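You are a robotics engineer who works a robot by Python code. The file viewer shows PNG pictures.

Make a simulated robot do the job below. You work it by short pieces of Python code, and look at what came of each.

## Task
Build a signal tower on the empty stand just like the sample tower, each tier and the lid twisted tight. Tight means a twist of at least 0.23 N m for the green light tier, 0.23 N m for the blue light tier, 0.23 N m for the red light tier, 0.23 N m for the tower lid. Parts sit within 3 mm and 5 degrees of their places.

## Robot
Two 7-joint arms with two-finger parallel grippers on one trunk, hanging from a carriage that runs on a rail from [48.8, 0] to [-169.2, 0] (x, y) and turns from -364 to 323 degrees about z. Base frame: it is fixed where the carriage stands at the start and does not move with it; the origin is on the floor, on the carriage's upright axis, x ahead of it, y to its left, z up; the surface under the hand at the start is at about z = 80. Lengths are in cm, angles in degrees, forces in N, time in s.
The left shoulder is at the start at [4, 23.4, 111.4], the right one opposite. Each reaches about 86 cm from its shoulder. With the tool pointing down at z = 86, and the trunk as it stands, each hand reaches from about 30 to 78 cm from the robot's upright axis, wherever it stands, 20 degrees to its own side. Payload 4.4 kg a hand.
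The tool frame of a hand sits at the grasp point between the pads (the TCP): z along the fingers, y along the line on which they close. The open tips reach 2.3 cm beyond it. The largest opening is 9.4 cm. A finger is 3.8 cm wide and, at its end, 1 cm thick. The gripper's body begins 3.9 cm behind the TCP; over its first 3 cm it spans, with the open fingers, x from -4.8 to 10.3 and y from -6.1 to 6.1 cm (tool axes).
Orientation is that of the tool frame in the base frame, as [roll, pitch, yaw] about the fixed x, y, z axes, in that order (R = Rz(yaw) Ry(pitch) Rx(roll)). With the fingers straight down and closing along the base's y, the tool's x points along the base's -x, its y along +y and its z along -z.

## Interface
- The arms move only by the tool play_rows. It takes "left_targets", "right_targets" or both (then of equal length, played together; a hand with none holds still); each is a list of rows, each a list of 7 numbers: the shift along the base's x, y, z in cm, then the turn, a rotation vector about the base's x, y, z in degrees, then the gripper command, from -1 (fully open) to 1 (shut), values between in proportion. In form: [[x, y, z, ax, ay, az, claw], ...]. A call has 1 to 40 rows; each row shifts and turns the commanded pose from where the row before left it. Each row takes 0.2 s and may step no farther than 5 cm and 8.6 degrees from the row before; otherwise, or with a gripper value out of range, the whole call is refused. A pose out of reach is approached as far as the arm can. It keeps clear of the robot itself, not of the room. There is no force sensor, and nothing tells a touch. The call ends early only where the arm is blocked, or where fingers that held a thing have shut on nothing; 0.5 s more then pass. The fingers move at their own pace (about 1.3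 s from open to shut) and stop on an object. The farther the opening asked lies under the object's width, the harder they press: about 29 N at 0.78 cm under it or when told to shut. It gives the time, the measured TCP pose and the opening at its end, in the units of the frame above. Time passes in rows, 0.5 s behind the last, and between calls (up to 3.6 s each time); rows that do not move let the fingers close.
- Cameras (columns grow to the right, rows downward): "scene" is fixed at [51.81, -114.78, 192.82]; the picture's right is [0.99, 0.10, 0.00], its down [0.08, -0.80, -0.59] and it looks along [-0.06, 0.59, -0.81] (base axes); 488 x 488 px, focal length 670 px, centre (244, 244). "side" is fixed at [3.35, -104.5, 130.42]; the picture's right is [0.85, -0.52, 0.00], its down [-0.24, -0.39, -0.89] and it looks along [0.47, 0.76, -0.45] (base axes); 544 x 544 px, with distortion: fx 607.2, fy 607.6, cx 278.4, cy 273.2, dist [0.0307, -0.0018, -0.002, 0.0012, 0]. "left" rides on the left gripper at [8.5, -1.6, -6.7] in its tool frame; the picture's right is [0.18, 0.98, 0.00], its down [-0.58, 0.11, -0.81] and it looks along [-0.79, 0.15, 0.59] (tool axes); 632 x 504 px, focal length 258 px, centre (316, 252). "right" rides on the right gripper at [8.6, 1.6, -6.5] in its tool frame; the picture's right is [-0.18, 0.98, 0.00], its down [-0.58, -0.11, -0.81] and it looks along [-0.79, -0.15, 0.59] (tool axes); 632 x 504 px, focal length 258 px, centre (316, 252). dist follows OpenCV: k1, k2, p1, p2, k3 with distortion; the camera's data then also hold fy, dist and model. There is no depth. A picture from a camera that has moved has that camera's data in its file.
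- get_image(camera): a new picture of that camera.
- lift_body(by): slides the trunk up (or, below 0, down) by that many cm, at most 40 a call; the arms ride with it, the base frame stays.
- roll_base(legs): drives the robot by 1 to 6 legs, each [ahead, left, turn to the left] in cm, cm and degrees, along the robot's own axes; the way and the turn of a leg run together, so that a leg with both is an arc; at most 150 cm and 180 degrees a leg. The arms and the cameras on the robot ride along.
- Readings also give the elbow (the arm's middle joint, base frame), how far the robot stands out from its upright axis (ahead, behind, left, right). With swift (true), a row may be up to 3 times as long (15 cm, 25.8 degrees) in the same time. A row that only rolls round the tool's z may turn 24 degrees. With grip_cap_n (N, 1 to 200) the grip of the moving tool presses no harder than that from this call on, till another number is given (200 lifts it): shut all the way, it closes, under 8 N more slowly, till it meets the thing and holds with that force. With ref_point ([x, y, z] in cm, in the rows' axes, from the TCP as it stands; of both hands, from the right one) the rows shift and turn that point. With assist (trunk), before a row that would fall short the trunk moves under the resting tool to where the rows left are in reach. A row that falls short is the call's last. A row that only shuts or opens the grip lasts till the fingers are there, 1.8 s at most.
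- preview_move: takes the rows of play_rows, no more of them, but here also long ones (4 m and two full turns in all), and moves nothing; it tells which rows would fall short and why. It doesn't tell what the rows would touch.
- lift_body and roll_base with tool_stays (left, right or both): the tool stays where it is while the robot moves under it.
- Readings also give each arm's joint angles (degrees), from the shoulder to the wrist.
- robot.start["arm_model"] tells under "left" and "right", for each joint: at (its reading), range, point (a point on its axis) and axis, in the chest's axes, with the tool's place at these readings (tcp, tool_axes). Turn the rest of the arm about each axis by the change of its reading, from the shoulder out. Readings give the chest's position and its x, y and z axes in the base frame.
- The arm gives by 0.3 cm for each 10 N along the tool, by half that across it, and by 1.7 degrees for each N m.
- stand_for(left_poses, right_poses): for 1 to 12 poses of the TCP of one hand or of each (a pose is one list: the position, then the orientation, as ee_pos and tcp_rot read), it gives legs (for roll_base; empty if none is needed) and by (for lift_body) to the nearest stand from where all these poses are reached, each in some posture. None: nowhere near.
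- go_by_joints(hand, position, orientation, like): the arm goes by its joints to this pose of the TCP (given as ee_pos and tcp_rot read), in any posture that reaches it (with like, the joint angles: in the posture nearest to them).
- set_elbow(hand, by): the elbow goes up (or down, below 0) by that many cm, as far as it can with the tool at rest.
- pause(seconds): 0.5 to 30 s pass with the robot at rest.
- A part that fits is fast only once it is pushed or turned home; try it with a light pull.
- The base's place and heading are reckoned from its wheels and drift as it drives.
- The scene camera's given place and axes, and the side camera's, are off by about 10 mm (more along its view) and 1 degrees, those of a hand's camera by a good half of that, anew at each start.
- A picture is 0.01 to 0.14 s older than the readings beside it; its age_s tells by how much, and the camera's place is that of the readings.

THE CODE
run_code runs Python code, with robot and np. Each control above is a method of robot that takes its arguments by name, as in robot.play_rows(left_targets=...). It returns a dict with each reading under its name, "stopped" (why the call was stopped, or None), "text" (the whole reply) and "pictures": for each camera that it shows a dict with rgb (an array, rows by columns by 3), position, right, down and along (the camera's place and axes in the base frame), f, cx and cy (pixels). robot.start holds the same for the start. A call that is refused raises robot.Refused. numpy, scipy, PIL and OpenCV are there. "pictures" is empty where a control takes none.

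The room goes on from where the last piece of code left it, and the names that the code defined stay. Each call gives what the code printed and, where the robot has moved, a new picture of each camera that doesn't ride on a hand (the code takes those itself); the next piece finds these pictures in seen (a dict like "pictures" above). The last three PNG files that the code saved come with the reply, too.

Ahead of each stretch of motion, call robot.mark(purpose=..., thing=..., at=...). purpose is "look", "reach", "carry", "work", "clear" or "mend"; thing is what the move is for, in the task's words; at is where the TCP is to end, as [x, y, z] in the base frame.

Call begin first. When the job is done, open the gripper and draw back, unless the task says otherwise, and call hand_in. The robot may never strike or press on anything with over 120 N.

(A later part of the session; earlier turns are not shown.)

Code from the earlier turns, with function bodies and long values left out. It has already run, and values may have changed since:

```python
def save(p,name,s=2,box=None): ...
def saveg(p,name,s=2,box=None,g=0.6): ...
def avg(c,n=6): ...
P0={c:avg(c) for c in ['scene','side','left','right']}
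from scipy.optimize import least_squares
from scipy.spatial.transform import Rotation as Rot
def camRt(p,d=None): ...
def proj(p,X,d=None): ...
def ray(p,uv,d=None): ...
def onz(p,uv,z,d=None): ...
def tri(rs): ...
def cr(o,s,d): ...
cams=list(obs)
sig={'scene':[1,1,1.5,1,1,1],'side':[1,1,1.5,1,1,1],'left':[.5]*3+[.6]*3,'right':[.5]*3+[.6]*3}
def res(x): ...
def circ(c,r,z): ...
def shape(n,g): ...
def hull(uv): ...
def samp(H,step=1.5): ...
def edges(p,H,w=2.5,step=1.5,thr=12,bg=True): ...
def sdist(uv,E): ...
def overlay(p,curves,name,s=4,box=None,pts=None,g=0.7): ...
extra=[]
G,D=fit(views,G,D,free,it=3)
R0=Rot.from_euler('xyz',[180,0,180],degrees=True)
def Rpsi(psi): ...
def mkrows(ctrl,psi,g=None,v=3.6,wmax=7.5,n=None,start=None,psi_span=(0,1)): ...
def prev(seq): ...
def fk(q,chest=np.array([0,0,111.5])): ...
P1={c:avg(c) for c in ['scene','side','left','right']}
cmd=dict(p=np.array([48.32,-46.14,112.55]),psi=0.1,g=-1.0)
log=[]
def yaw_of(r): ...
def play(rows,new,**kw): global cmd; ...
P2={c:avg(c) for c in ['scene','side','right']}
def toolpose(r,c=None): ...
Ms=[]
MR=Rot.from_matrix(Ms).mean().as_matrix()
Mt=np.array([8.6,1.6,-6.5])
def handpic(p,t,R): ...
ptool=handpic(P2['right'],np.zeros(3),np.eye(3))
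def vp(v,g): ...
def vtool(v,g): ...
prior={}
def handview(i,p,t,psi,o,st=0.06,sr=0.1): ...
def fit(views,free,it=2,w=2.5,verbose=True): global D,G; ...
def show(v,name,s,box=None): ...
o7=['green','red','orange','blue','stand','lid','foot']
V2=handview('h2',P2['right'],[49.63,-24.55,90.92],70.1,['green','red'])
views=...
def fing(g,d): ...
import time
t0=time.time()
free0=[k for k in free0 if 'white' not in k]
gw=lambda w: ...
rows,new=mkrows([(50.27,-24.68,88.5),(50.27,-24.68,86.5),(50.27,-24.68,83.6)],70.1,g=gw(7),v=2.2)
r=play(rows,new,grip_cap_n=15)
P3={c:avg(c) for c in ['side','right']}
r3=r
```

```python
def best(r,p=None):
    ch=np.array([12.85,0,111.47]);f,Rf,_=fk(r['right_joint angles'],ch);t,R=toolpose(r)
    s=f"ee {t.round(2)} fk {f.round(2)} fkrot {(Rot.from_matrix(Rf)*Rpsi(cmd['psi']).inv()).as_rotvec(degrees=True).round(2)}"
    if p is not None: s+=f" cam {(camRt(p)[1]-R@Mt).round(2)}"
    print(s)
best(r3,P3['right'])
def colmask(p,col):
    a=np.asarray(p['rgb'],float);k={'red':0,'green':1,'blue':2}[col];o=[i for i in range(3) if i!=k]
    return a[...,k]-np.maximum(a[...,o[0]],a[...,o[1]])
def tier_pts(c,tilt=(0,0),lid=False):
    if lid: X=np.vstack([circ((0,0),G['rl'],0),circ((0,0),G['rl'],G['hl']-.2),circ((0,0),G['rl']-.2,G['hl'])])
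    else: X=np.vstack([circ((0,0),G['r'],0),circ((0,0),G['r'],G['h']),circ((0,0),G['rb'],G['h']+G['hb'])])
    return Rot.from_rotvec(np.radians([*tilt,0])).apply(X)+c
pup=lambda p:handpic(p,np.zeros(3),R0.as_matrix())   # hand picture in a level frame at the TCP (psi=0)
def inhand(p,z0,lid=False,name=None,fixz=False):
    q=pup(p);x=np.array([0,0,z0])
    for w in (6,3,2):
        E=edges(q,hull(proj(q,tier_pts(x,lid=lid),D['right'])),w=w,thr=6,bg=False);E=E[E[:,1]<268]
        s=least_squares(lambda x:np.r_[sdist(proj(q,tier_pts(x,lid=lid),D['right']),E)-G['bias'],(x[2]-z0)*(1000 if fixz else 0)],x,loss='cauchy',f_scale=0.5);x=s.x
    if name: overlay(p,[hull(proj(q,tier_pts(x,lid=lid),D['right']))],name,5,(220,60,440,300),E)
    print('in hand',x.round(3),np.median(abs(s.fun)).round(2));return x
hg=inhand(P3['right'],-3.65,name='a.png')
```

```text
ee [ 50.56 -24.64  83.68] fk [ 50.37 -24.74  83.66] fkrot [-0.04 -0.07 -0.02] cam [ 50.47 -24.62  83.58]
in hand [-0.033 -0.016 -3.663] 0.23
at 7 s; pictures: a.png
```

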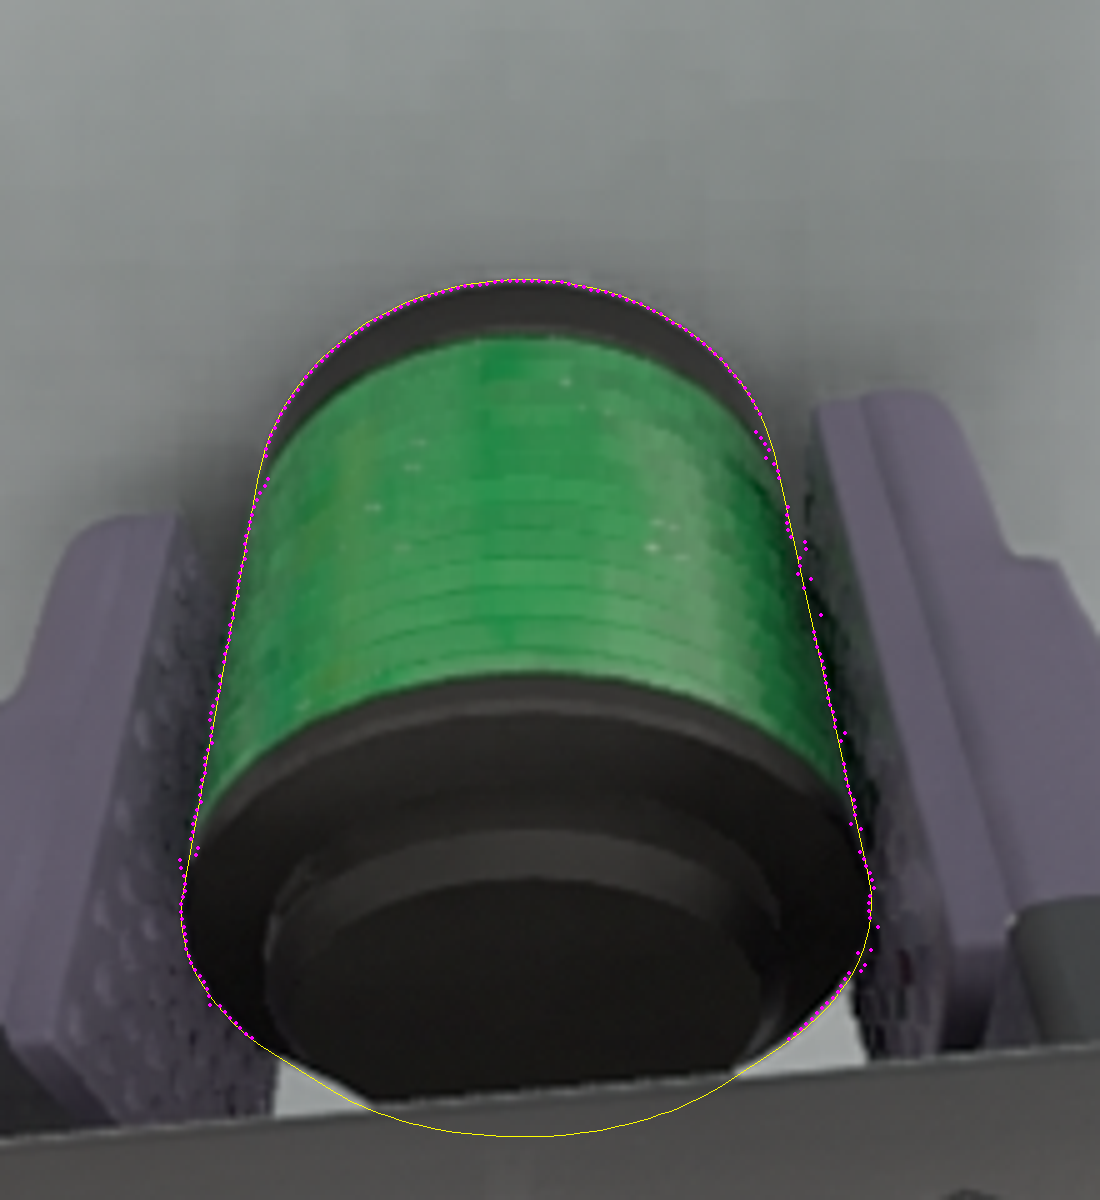

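```python
cmd['p']=np.array([50.43,-24.70,83.66])
S=np.array([G['standx'],G['standy']])
robot.mark(purpose='carry',thing='green light tier',at=[*map(float,S),94.85])
rows,new=mkrows([(50.43,-24.7,96),(52,-38,102),(*S,101.5),(*S,96.9)],140,psi_span=(0.08,0.95))
print(len(rows),robot.preview_move(right_targets=rows)['text'])
r=play(rows,new)
P4={c:avg(c) for c in ['scene','side','right']};c4=dict(cmd);r4=r;best(r,P4['right'])
saveg(P4['right'],'a.png',2,g=0.7);saveg(P4['side'],'b.png',6,(350,200,500,400),g=0.7)
```

```text
15 every row is in reach
t 8.8 stopped stopped in row 5 (right hand): the held thing left the tool; the commanded pose is now the measured one pos [51.12, -29.26, 93.64] err [-3.56 26.74 -3.26] rot err [  0.06   0.14 -54.2 ] w 2.99 q [-42.2, 128.9, 26.8, 131.5, 98.6, -55.7, -24.1] chest [12.93, -0.04, 111.37]
ee [ 51.12 -29.26  93.64] fk [ 51.07 -29.23  93.7 ] fkrot [ 7.000e-02  1.000e-02 -5.422e+01] cam [ 51.1  -29.05  93.71]
at 10 s; pictures: scene, side, a.png, b.png
```

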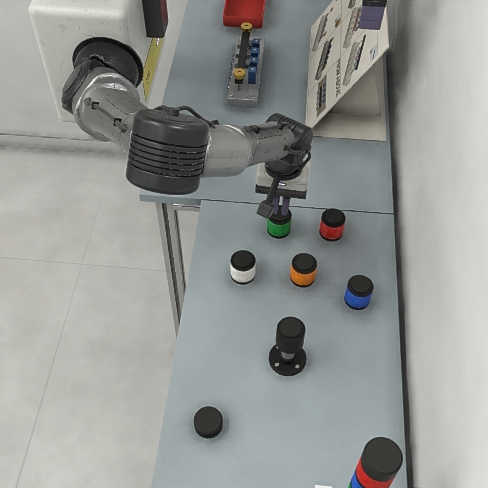

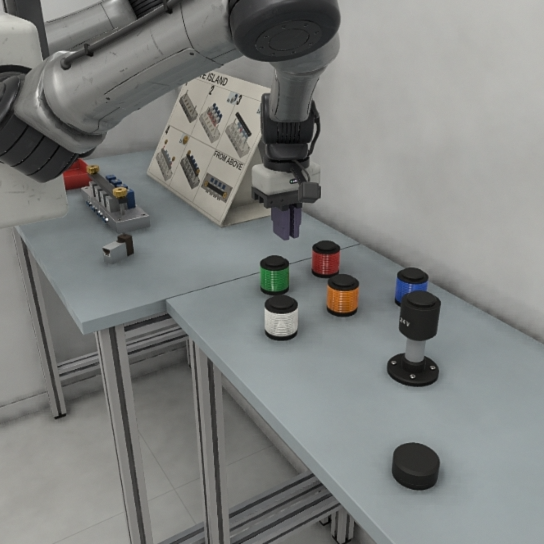

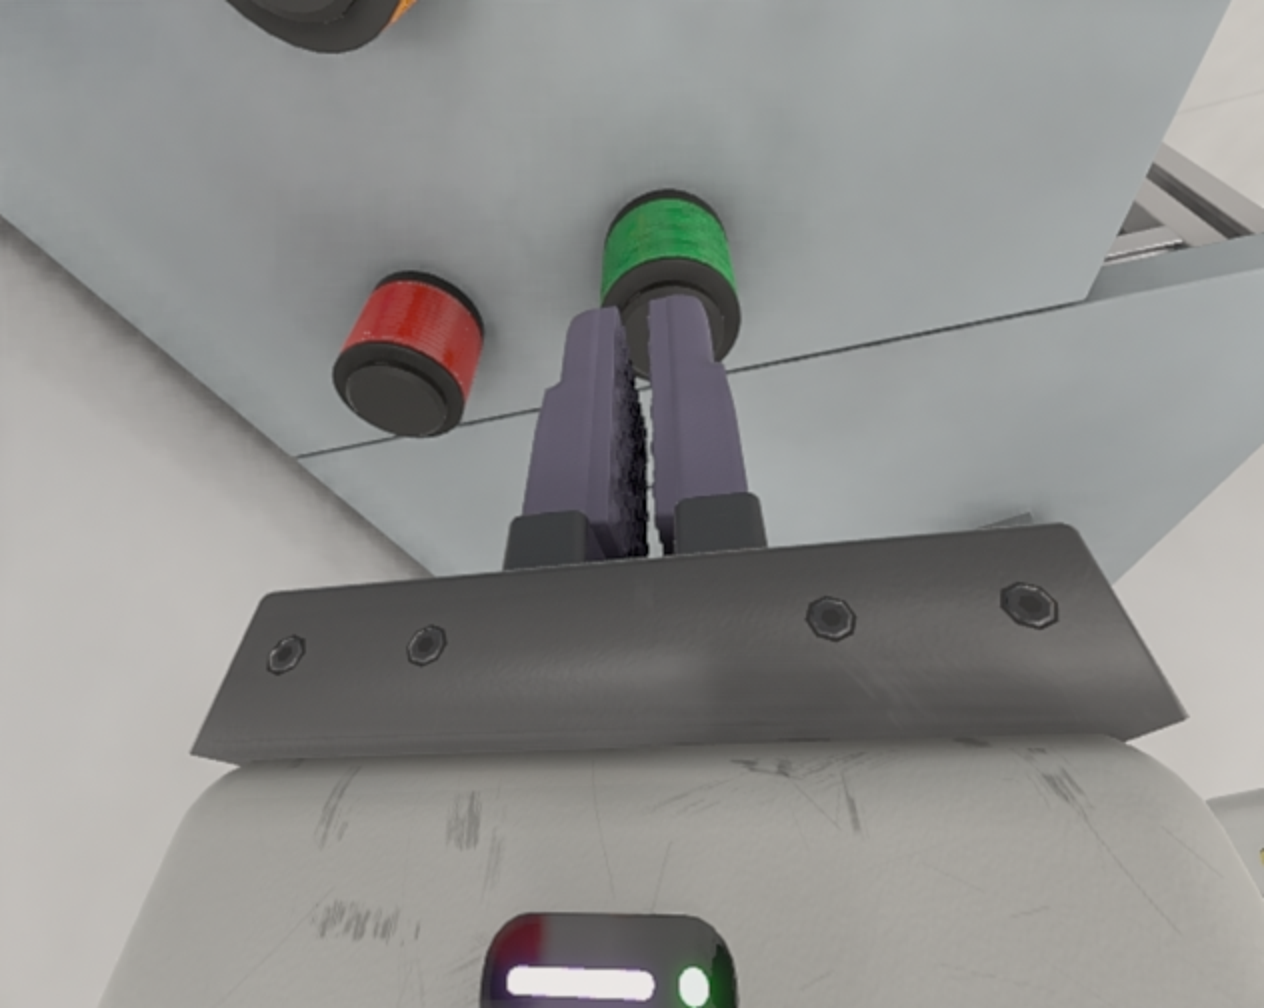

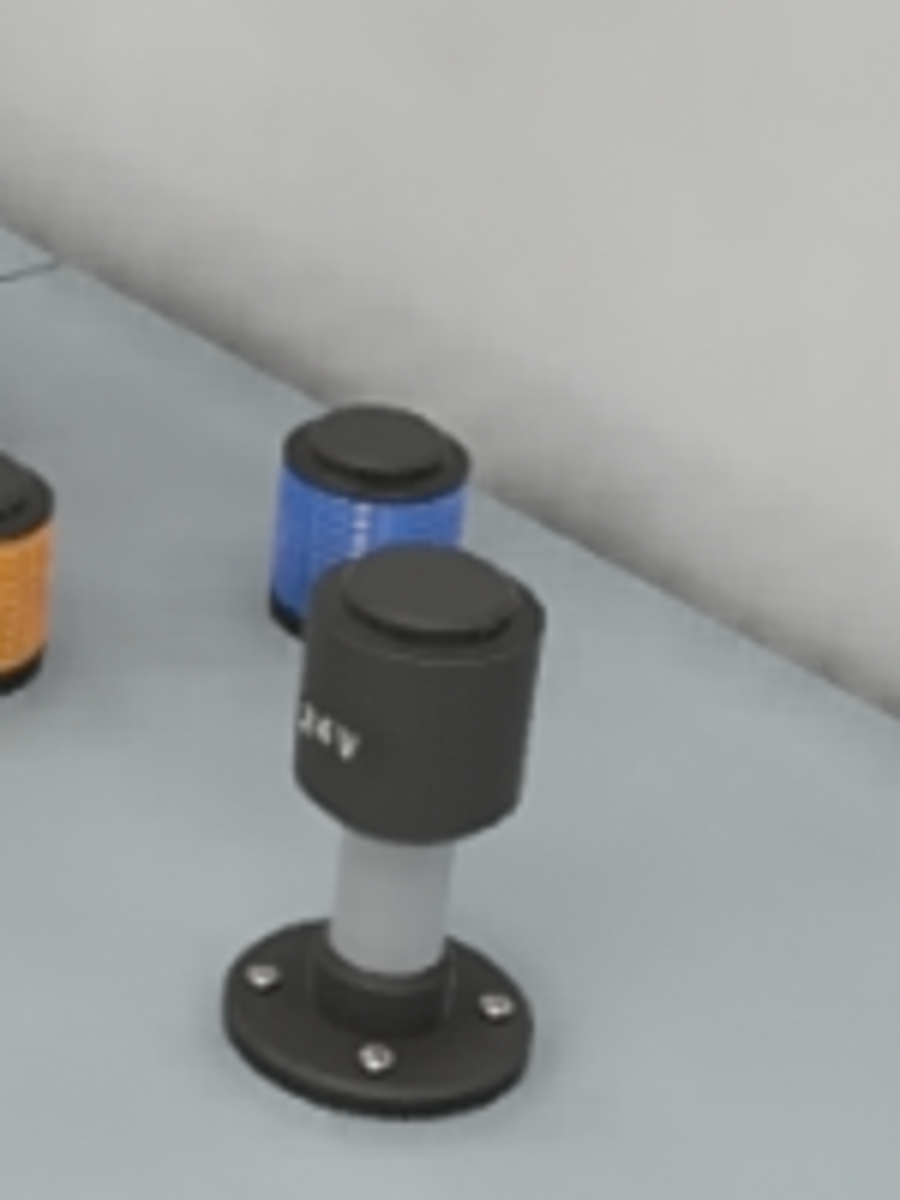

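```python
print(r4['text'])
rr=robot.get_image(camera='right');print(rr['text'])
cmd=dict(p=np.array([51.09,-29.2,93.69]),psi=85.8,g=1)
def locate(vs,x0,lid=False,zfree=False,ws=(6,3,2),tilt=False):
    x=np.r_[x0,0,0].astype(float)
    for w in ws:
        Es=[edges(p,hull(proj(p,tier_pts(x[:3],x[3:],lid),d)),w=w) for p,d in vs]
        f=lambda x:np.concatenate([sdist(proj(p,tier_pts(x[:3],x[3:],lid),d),E)-G['bias'] for (p,d),E in zip(vs,Es) if len(E)])
        idx=[0,1]+([2] if zfree else [])+([3,4] if tilt else [])
        def ff(y):
            z=x.copy();z[idx]=y;return f(z)
        s=least_squares(ff,x[idx],loss='cauchy',f_scale=0.5);x[idx]=s.x
    print('located',x.round(3),[len(E) for E in Es],np.median(abs(s.fun)).round(2));return x
g0=onz(P4['side'],(274.7,260),85.5,D['side']);print(g0)
hp=handpic(P4['right'],cmd['p'],Rpsi(cmd['psi']).as_matrix())
x=locate([(P4['side'],D['side']),(P4['scene'],D['scene'])],[*g0[:2],G['zt']],ws=(3,2))
x=locate([(hp,D['right'])],x[:3])
xg=locate([(hp,D['right']),(P4['side'],D['side'])],x[:3],ws=(2,))
locate([(hp,D['right'])],[G['redx'],G['redy'],G['zt']])
overlay(hp,[hull(proj(hp,tier_pts(xg[:3]),D['right']))],'a.png',5,(150,70,420,240))
```

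```text
t: 8.8
left_ee_pos: [64.64, -2.25, 120.24]
left_tcp_rot: [180.0, 0.0, -179.9]
left_grip_width: 9.39
left_joint angles: [105.6, 6.5, -70.3, 73.9, -80.0, 114.4, -107.7]
left_elbow: [52.91, 24.4, 122.58]
right_ee_pos: [51.12, -29.26, 93.64]
right_tcp_rot: [179.9, 0.1, -94.2]
right_grip_width: 2.99
right_joint angles: [-42.2, 128.9, 26.8, 131.5, 98.6, -55.7, -24.1]
right_elbow: [35.52, -51.76, 127.76]
right joints allow a turn about the tool's z of: [200.0, -150.0]
trunk travel left (down, up): [-25.1, 51.9]
robot x, y, heading: [12.91, 0.04, -0.0]
stands out: [56.6, 9.4, 32.5, 60.0]
chest position: [12.93, -0.04, 111.37]
chest axes: [[1.0, 0.002, -0.0001], [-0.002, 1.0, -0.0002], [0.0001, 0.0002, 1.0]]
stopped in row 5 (right hand): the held thing left the tool; the commanded pose is now the measured one
taken
[ 51.04823815 -25.78003085  85.5       ]
located [ 51.051 -25.752  80.016   0.      0.   ] [70, 51] 0.13
located [ 51.053 -25.758  80.016   0.      0.   ] [126] 0.1
located [ 51.053 -25.757  80.016   0.      0.   ] [126, 70] 0.12
located [ 62.123 -25.361  80.016   0.      0.   ] [158] 0.07
at 10 s; pictures: a.png
```

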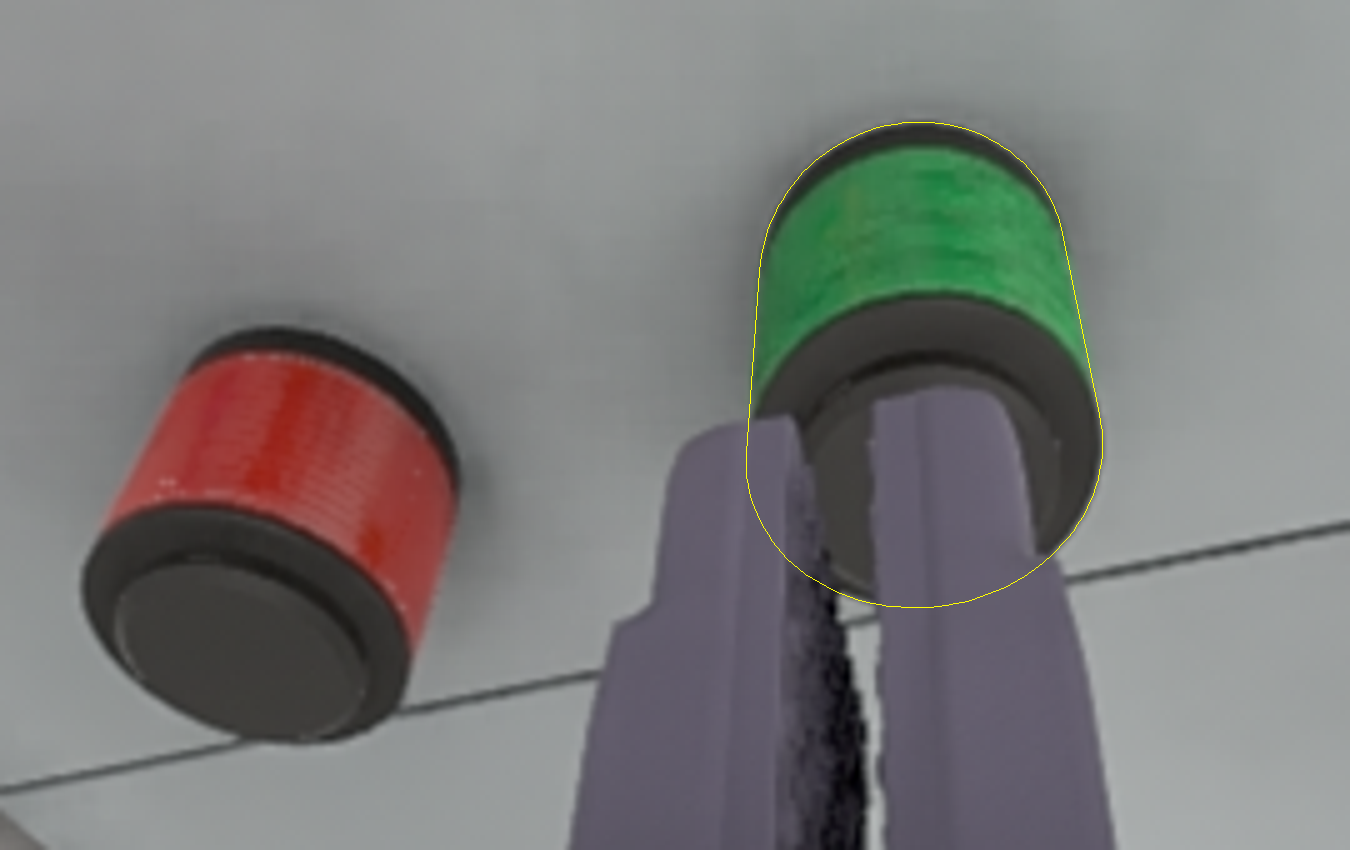

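```python
T=xg[:2]
robot.mark(purpose='mend',thing='green light tier',at=[*map(float,T),83.3])
rows1,n1=mkrows([(*T,92.5),(*T,89.2)],85.8,g=gw(7.5),n=7)
rows2,new=mkrows([(*T,83.3)],85.8,start=n1,v=2.0)
rows=rows1+rows2+[[0,0,0,0,0,0,gw(7.5)],[0,0,0,0,0,0,1],[0,0,0,0,0,0,1]];new['g']=1
print(len(rows),robot.preview_move(right_targets=rows)['text'])
r=play(rows,new,grip_cap_n=200)
P5={c:avg(c) for c in ['side','right']};r5=r;best(r,P5['right'])
hg=inhand(P5['right'],-3.3,name='a.png')
```

```text
14 every row is in reach
t 13.7 stopped None pos [51.01, -25.59, 83.16] err [-0.04  0.17 -0.14] rot err [-0.2   0.01  0.1 ] w 4.89 q [-60.9, 139.1, 27.4, 128.7, 81.2, -44.0, -6.5] chest [12.94, -0.02, 111.37]
ee [ 51.01 -25.59  83.16] fk [ 50.93 -25.66  83.27] fkrot [-0.11  0.05 -0.09] cam [ 50.93 -25.55  83.2 ]
in hand [-0.125 -0.012 -3.204] 0.18
at 14 s; pictures: scene, side, a.png
```

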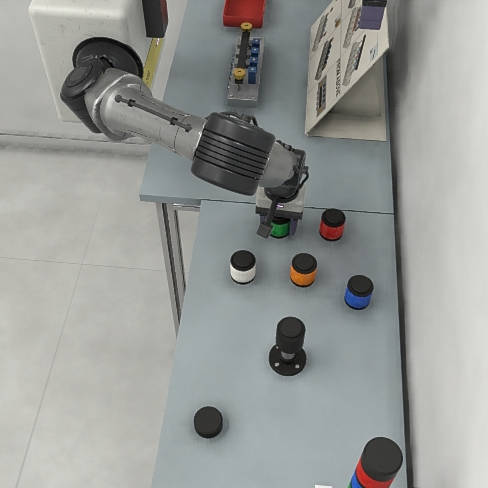

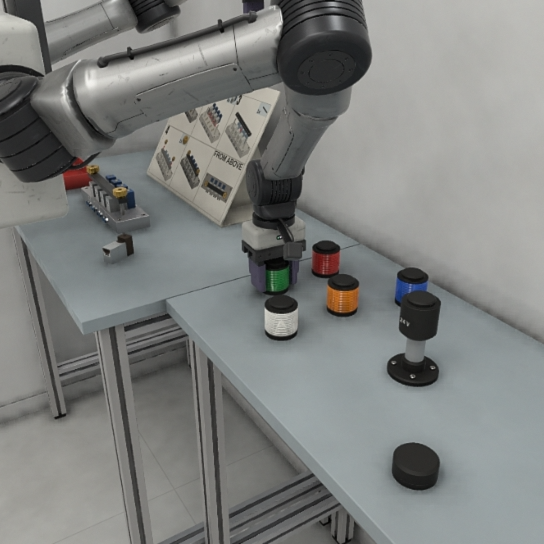

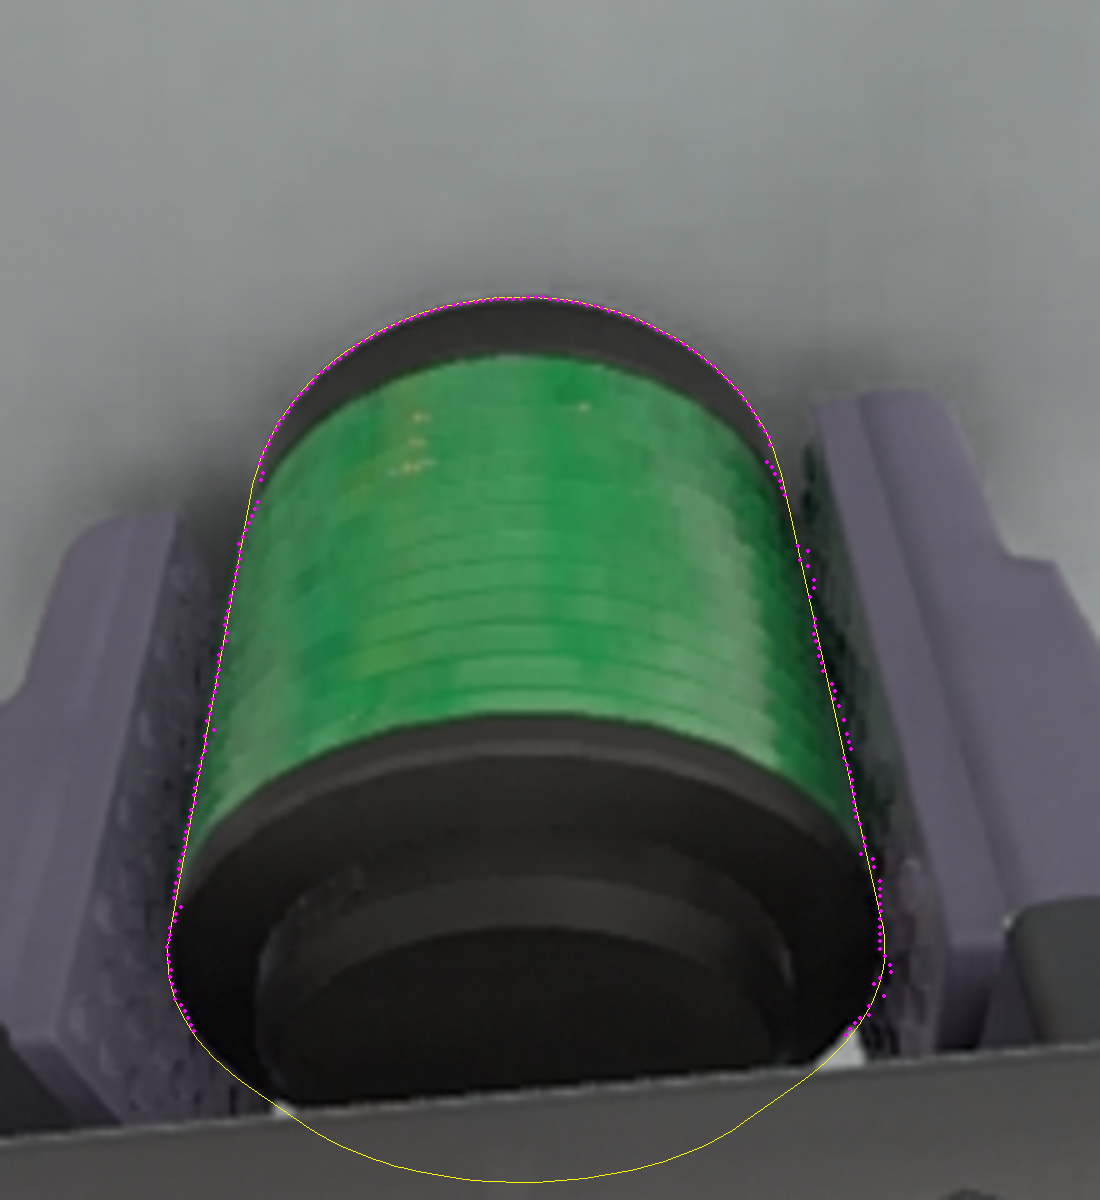

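```python
cmd['p']=np.array([51.0,-25.7,83.25])
robot.mark(purpose='carry',thing='green light tier',at=[*map(float,S),94.4])
rows,new=mkrows([(51.0,-25.7,87.3)],85.8,v=1.5)
r=play(rows,new)
h2=inhand(avg('right',2),-3.2,name='c.png')
if r['stopped'] is None and np.linalg.norm(h2-hg)<0.15:
    off=Rot.from_euler('z',140,degrees=True).apply(h2)[:2]
    rows,new=mkrows([(51,-26.5,95),(52,-40,101),(*(S-off),100.5),(*(S-off),96.4)],140,psi_span=(0.0,0.95),v=3.0)
    print(len(rows),robot.preview_move(right_targets=rows)['text'])
    r=play(rows,new)
    P6={c:avg(c) for c in ['scene','side','right']};c6=dict(cmd);r6=r;best(r,P6['right'])
    saveg(P6['right'],'a.png',2,g=0.7);saveg(P6['side'],'b.png',6,(350,200,500,400),g=0.7)
```

```text
t 14.9 stopped None pos [51.07, -25.63, 87.41] err [0.07 0.07 0.11] rot err [-0.  -0.   0.1] w 4.89 q [-54.0, 137.6, 27.7, 130.8, 88.4, -46.7, -11.4] chest [12.94, -0.02, 111.37]
in hand [-0.125 -0.012 -3.205] 0.16
15 every row is in reach
t 18.3 stopped None pos [54.61, -56.03, 96.22] err [ 0.03 -0.1  -0.18] rot err [-0.23  0.19 -0.1 ] w 4.89 q [-20.6, 101.2, 12.5, 100.3, 98.8, -80.1, -127.0] chest [12.89, 0.03, 111.29]
ee [ 54.61 -56.03  96.22] fk [ 54.48 -56.02  96.41] fkrot [-0.17  0.13 -0.25] cam [ 54.66 -55.99  96.25]
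at 18 s; pictures: scene, side, c.png, a.png, b.png
```

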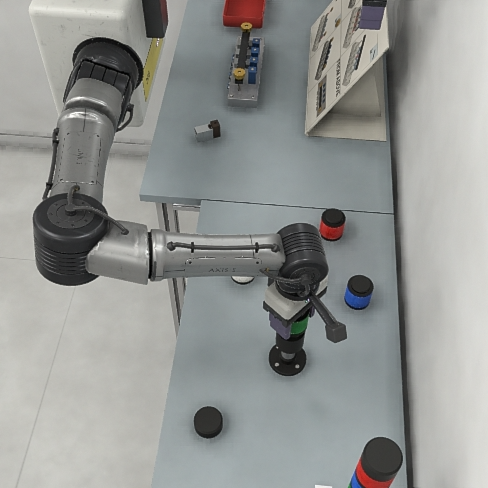

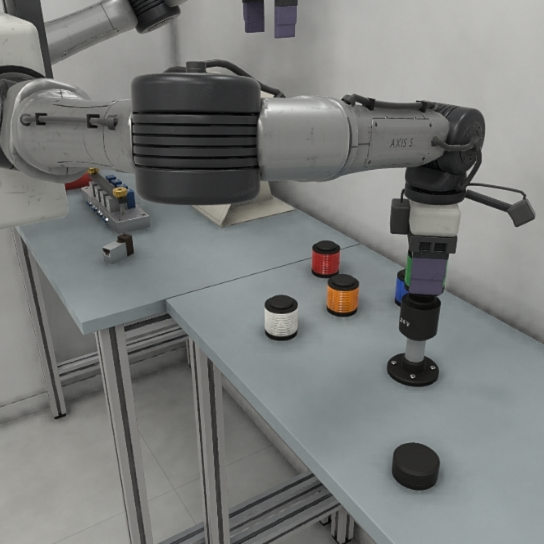

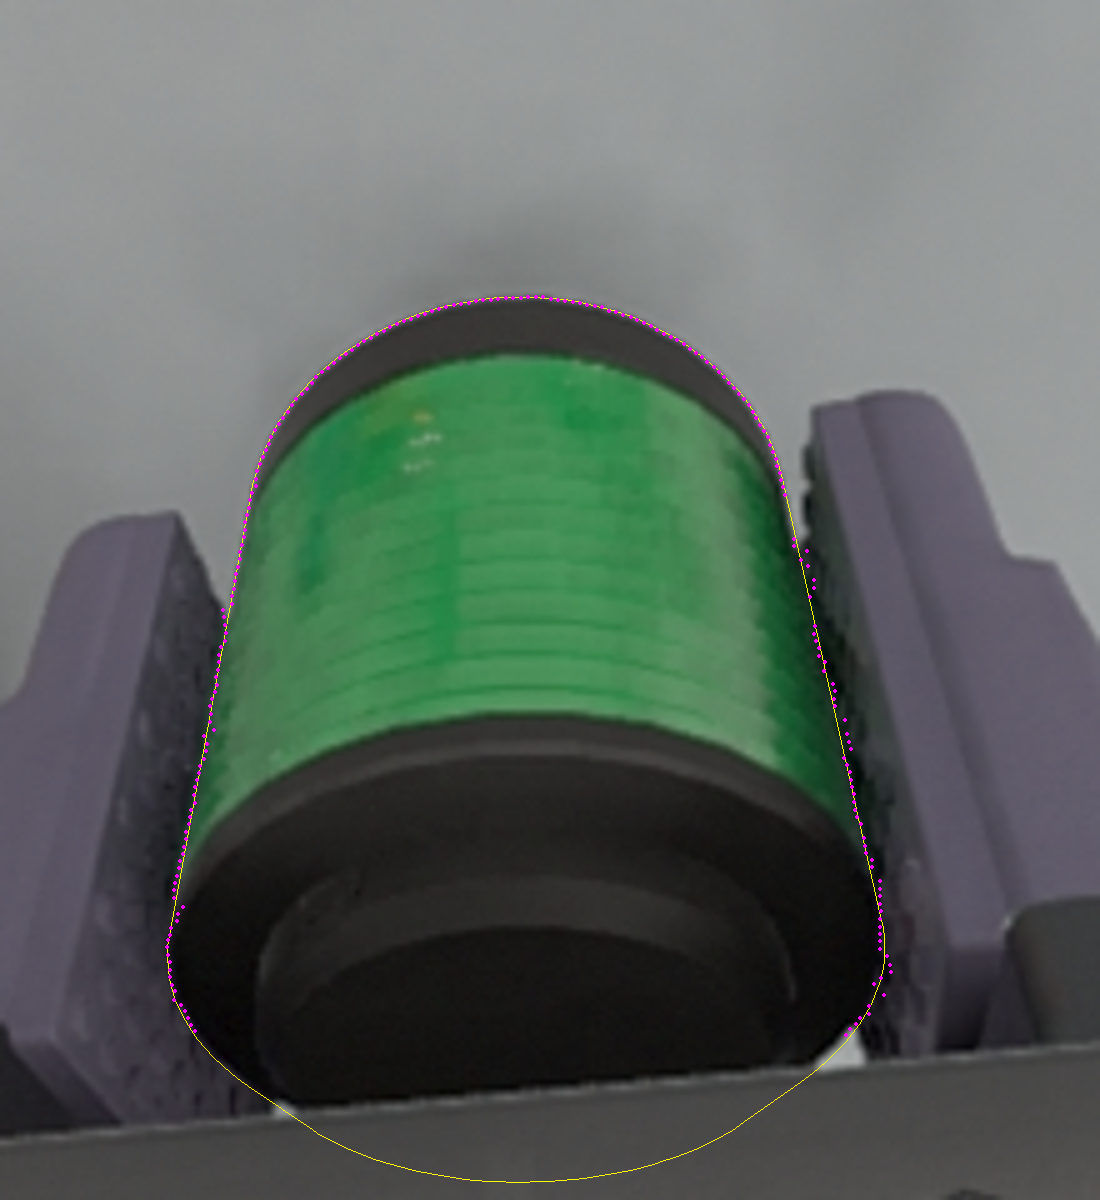

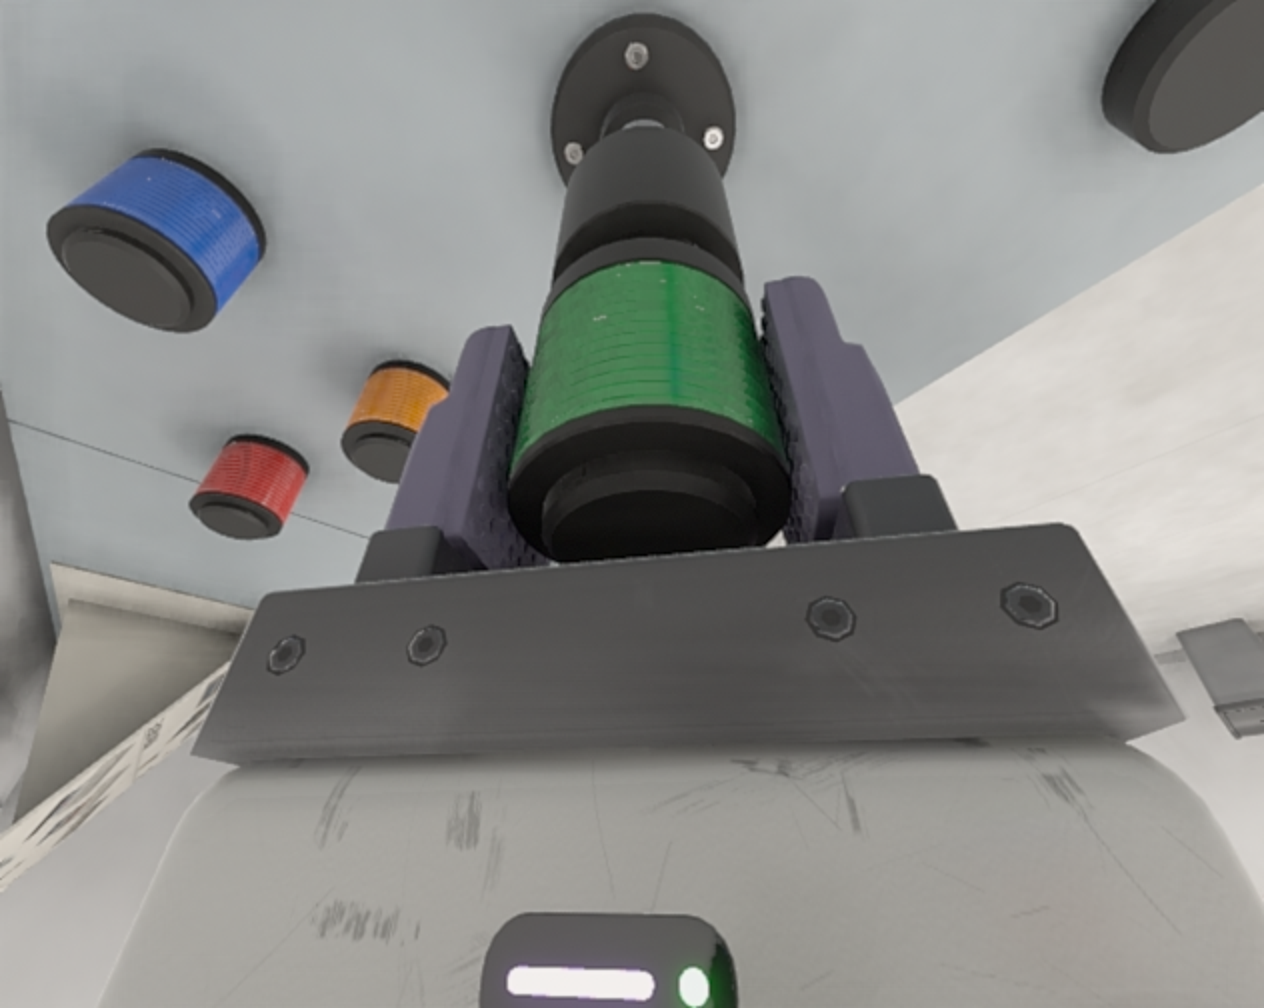

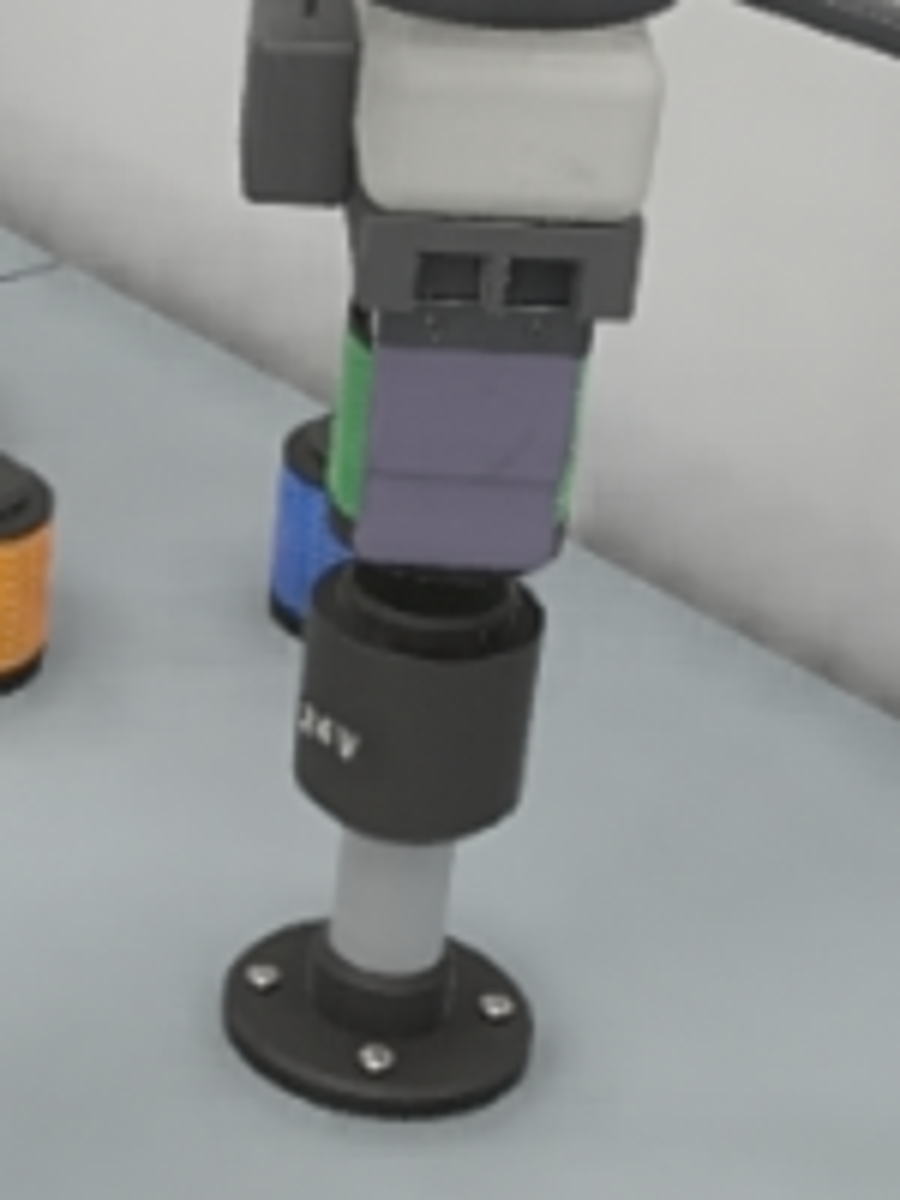

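```python
V6=handview('h6',P6['right'],[54.56,-56.0,96.33],139.85,['red','blue','orange','lid','foot','stand'],sr=0.1);V6['R']=Rot.from_rotvec([-.2,.16,0],degrees=True).as_matrix()@V6['R'];V6['w']=4;V6['step']=3
V4=handview('h4',P4['right'],[51.09,-29.2,93.69],85.8,['red','orange']);V4['step']=3
views+=[V4,V6]
fit(views,free0,it=2)
show(V6,'a.png',2)
t,R=vtool(V6,G);bt=t+R@R0.inv().apply(h2);print('tool',t,'tier bottom',bt,'stand',G['standx'],G['standy'])
overlay(P6['side'],[hull(proj(P6['side'],tier_pts(bt),D['side'])),hull(proj(P6['side'],shape('stand',G),D['side']))],'b.png',10,(380,240,470,350))
```

```text
scene {'green': (48, 0.15), 'red': (48, 0.16), 'orange': (49, 0.16), 'blue': (52, 0.16), 'stand': (44, 0.11), 'lid': (50, 0.15), 'foot': (44, 0.15)} 
side {'green': (59, 0.11), 'red': (52, 0.19), 'orange': (58, 0.18), 'blue': (45, 0.16), 'stand': (57, 0.23), 'lid': (78, 0.11), 'foot': (61, 0.1)} 
left {'red': (80, 0.15), 'blue': (85, 0.12), 'orange': (34, 0.1)} 
right {'green': (65, 0.27), 'orange': (60, 0.28), 'blue': (51, 0.23), 'stand': (59, 0.29), 'lid': (66, 0.26), 'foot': (50, 0.28)} [-0.04, -0.03, -0.01, -0.06, -0.02, -0.0]
right {'red': (70, 0.22), 'orange': (78, 0.23), 'blue': (62, 0.21), 'stand': (70, 0.18), 'foot': (66, 0.18), 'green': (49, 0.23), 'lid': (31, 0.19)} [-0.01, -0.01, -0.01, -0.07, 0.03, 0.04]
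right {'green': (109, 0.2), 'red': (62, 0.21)} [-0.01, -0.0, 0.01, 0.02, 0.06, -0.04]
right {'red': (79, 0.15), 'orange': (31, 0.16)} [-0.03, -0.01, 0.0, 0.02, 0.01, 0.03]
right {'red': (59, 0.33), 'blue': (102, 0.14), 'orange': (40, 0.3), 'lid': (50, 0.24), 'foot': (76, 0.22), 'stand': (43, 0.18)} [0.05, 0.01, 0.0, 0.0, -0.04, 0.02]
scene [-0.17 -0.14  1.26  0.8   0.53  0.25] [0.25 0.22 0.24 0.1  0.11 0.1 ]
side [-0.9  -0.1  -0.04 -0.3   0.46  0.3 ] [0.17 0.13 0.17 0.07 0.1  0.08]
right [-0.31  0.93  0.61 -0.25 -0.12 -0.32] [0.02 0.05 0.06 0.07 0.1  0.07]
left [ 0.33 -0.14  0.43 -0.21 -0.27  1.01] [0.12 0.15 0.15 0.15 0.13 0.12]
{'zt': (80.06, 0.08), 'r': (2.48, 0.01), 'h': (4.9, 0.02), 'hb': (0.51, 0.02), 'rl': (2.48, 0.01), 'hl': (2.26, 0.02), 'rs': (2.49, 0.01), 'zs': (91.23, 0.08), 'zs0': (86.77, 0.08), 'rf': (3.49, 0.01), 'hf': (0.57, 0.03), 'greenx': (50.25, 0.04), 'greeny': (-24.71, 0.05), 'redx': (62.08, 0.05), 'redy': (-25.42, 0.05), 'orangex': (56.59, 0.04), 'orangey': (-37.51, 0.04), 'bluex': (67.48, 0.05), 'bluey': (-41.69, 0.05), 'standx': (54.6, 0.04), 'standy': (-56.02, 0.05), 'lidx': (41.71, 0.06), 'lidy': (-69.96, 0.07), 'fw': (1.85, 0.02), 'fy': (4.76, 0.02), 'fz': (2.27, 0.06), 'fz0': (-2.83, 0.07), 'bias': (-0.18, 0.04)}
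tool [ 54.61407604 -55.98866695  96.33469279] tier bottom [ 54.71096194 -56.0713317   93.12986141] stand 54.59740917766245 -56.016568900896445
at 18 s; pictures: a.png, b.png
```

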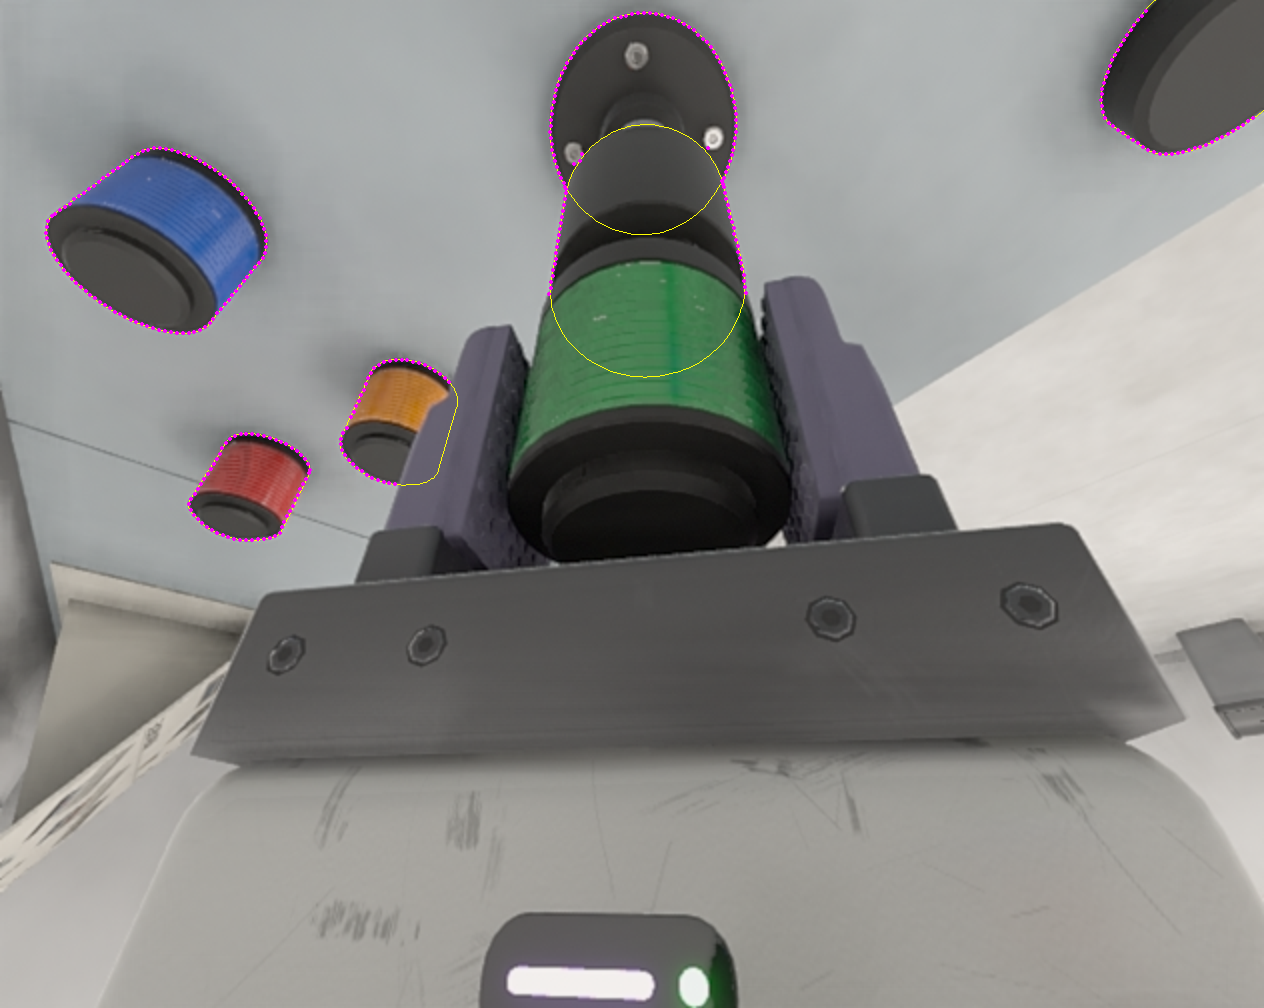

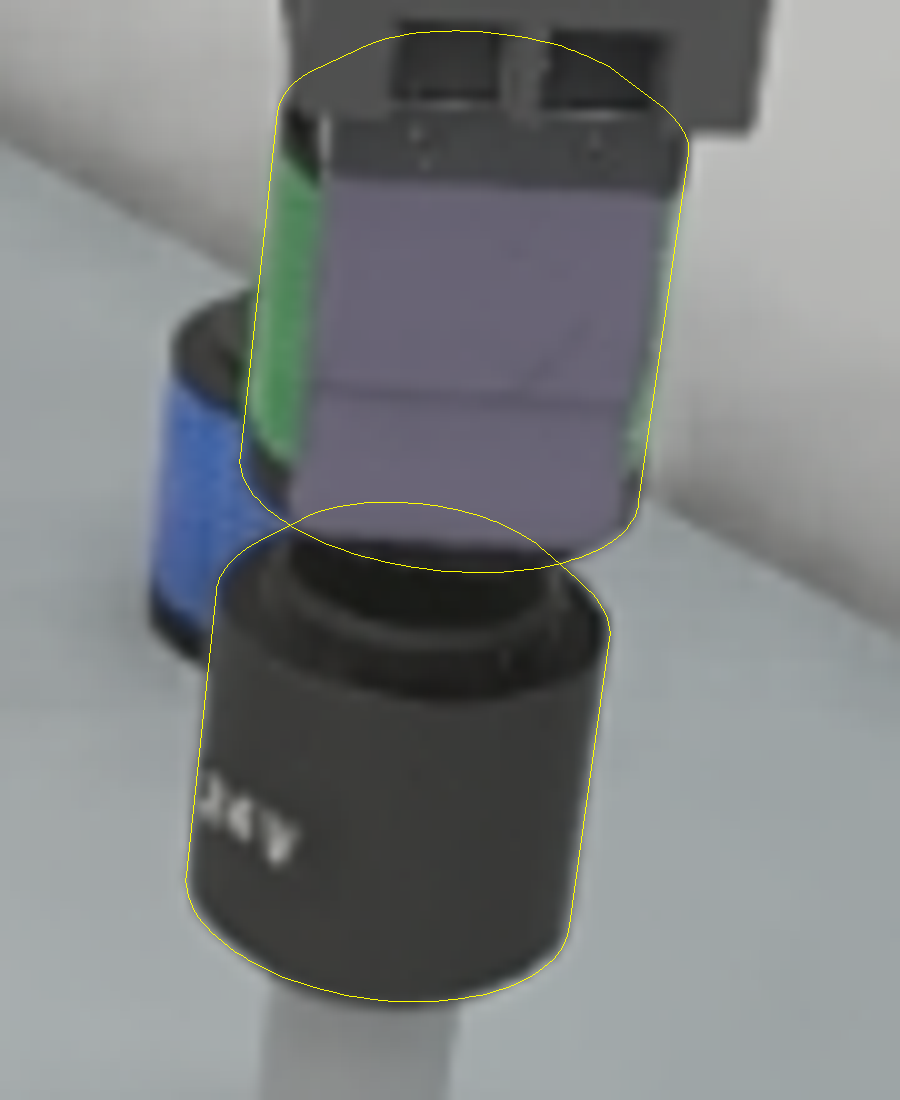

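```python
S=np.array([G['standx'],G['standy']])
hg=inhand(P5['right'],-3.2)
present=['red','blue','orange','lid','foot','stand']
def handpose(p,r,objs=None,name=None):
    f,Rf,_=fk(r['right_joint angles'],np.array([12.9,0,111.42]));t,R=toolpose(r)
    t0=(t+f+camRt(p)[1]-R@Mt)/3;x=np.zeros(6);objs=objs or present
    sh={n:shape(n,G) for n in objs}
    hp=lambda x:handpic(p,t0+x[:3],Rot.from_rotvec(x[3:],degrees=True).as_matrix()@R)
    Rc,tc=camRt(hp(x));sh={n:X for n,X in sh.items() if (((X-tc)@Rc)[:,2]>4).all() and np.abs(proj(hp(x),X)-[316,252]).max()<700}
    for w in (3,2):
        Es={n:edges(hp(x),hull(proj(hp(x),X,D['right'])),w=w) for n,X in sh.items()}
        def res(x):
            q=hp(x);e=np.concatenate([sdist(proj(q,sh[n],D['right']),E)-G['bias'] for n,E in Es.items() if len(E)])
            return np.r_[e/(1+(e/0.4)**2)**.4/0.4,x[:3]/0.1,x[3:]/0.1]
        x=least_squares(res,x).x
    if name: overlay(p,[hull(proj(hp(x),X,D['right'])) for X in sh.values()],name,2,None,np.vstack(list(Es.values())))
    t=t0+x[:3];R=Rot.from_rotvec(x[3:],degrees=True).as_matrix()@R
    print('  seen tool',t.round(2),'minus cmd',(t-cmd['p']).round(2),'rot',(Rot.from_matrix(R)*Rpsi(cmd['psi']).inv()).as_rotvec(degrees=True).round(2))
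    return t,R
t,R=handpose(P6['right'],r6);bt=t+R@R0.inv().apply(hg);print(bt)
d=S-bt[:2];p=cmd['p']
rows,new=mkrows([(*(p[:2]+d),p[2]-0.4),(*(p[:2]+d),p[2]-0.8),(*(p[:2]+d),p[2]-(bt[2]-G['zs'])-0.05)],140,n=6)
r=play(rows,new)
def look(r,h,side=True):
    global PP
    PP={c:avg(c,3) for c in ['side','right']};best(r,PP['right']);t,R=handpose(PP['right'],r);bt=t+R@R0.inv().apply(h);print('  part bottom',bt.round(2),'off axis',(bt[:2]-S).round(2));return bt
look(r,hg)
saveg(PP['right'],'a.png',4,(200,0,450,290),g=0.6);saveg(PP['side'],'b.png',10,(380,240,470,350),g=0.6)
```

```text
in hand [-0.152 -0.01  -3.187] 0.2
  seen tool [ 54.62 -55.99  96.33] minus cmd [ 0.04 -0.06 -0.07] rot [-0.19  0.12 -0.13]
[ 54.73151628 -56.091369    93.14776097]
t 19.6 stopped None pos [54.6, -55.97, 94.62] err [ 0.16 -0.12  0.19] rot err [-0.15  0.13 -0.1 ] w 4.92 q [-22.7, 101.0, 12.2, 100.6, 98.1, -77.8, -126.7] chest [12.86, 0.01, 111.29]
ee [ 54.6  -55.97  94.62] fk [ 54.38 -55.93  94.72] fkrot [-0.12  0.19 -0.24] cam [ 54.45 -55.92  94.69]
  seen tool [ 54.48 -55.93  94.68] minus cmd [ 0.03 -0.08  0.24] rot [-0.11  0.13 -0.2 ]
  part bottom [ 54.59 -56.03  91.49] off axis [-0.01 -0.01]
at 20 s; pictures: scene, side, a.png, b.png
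```

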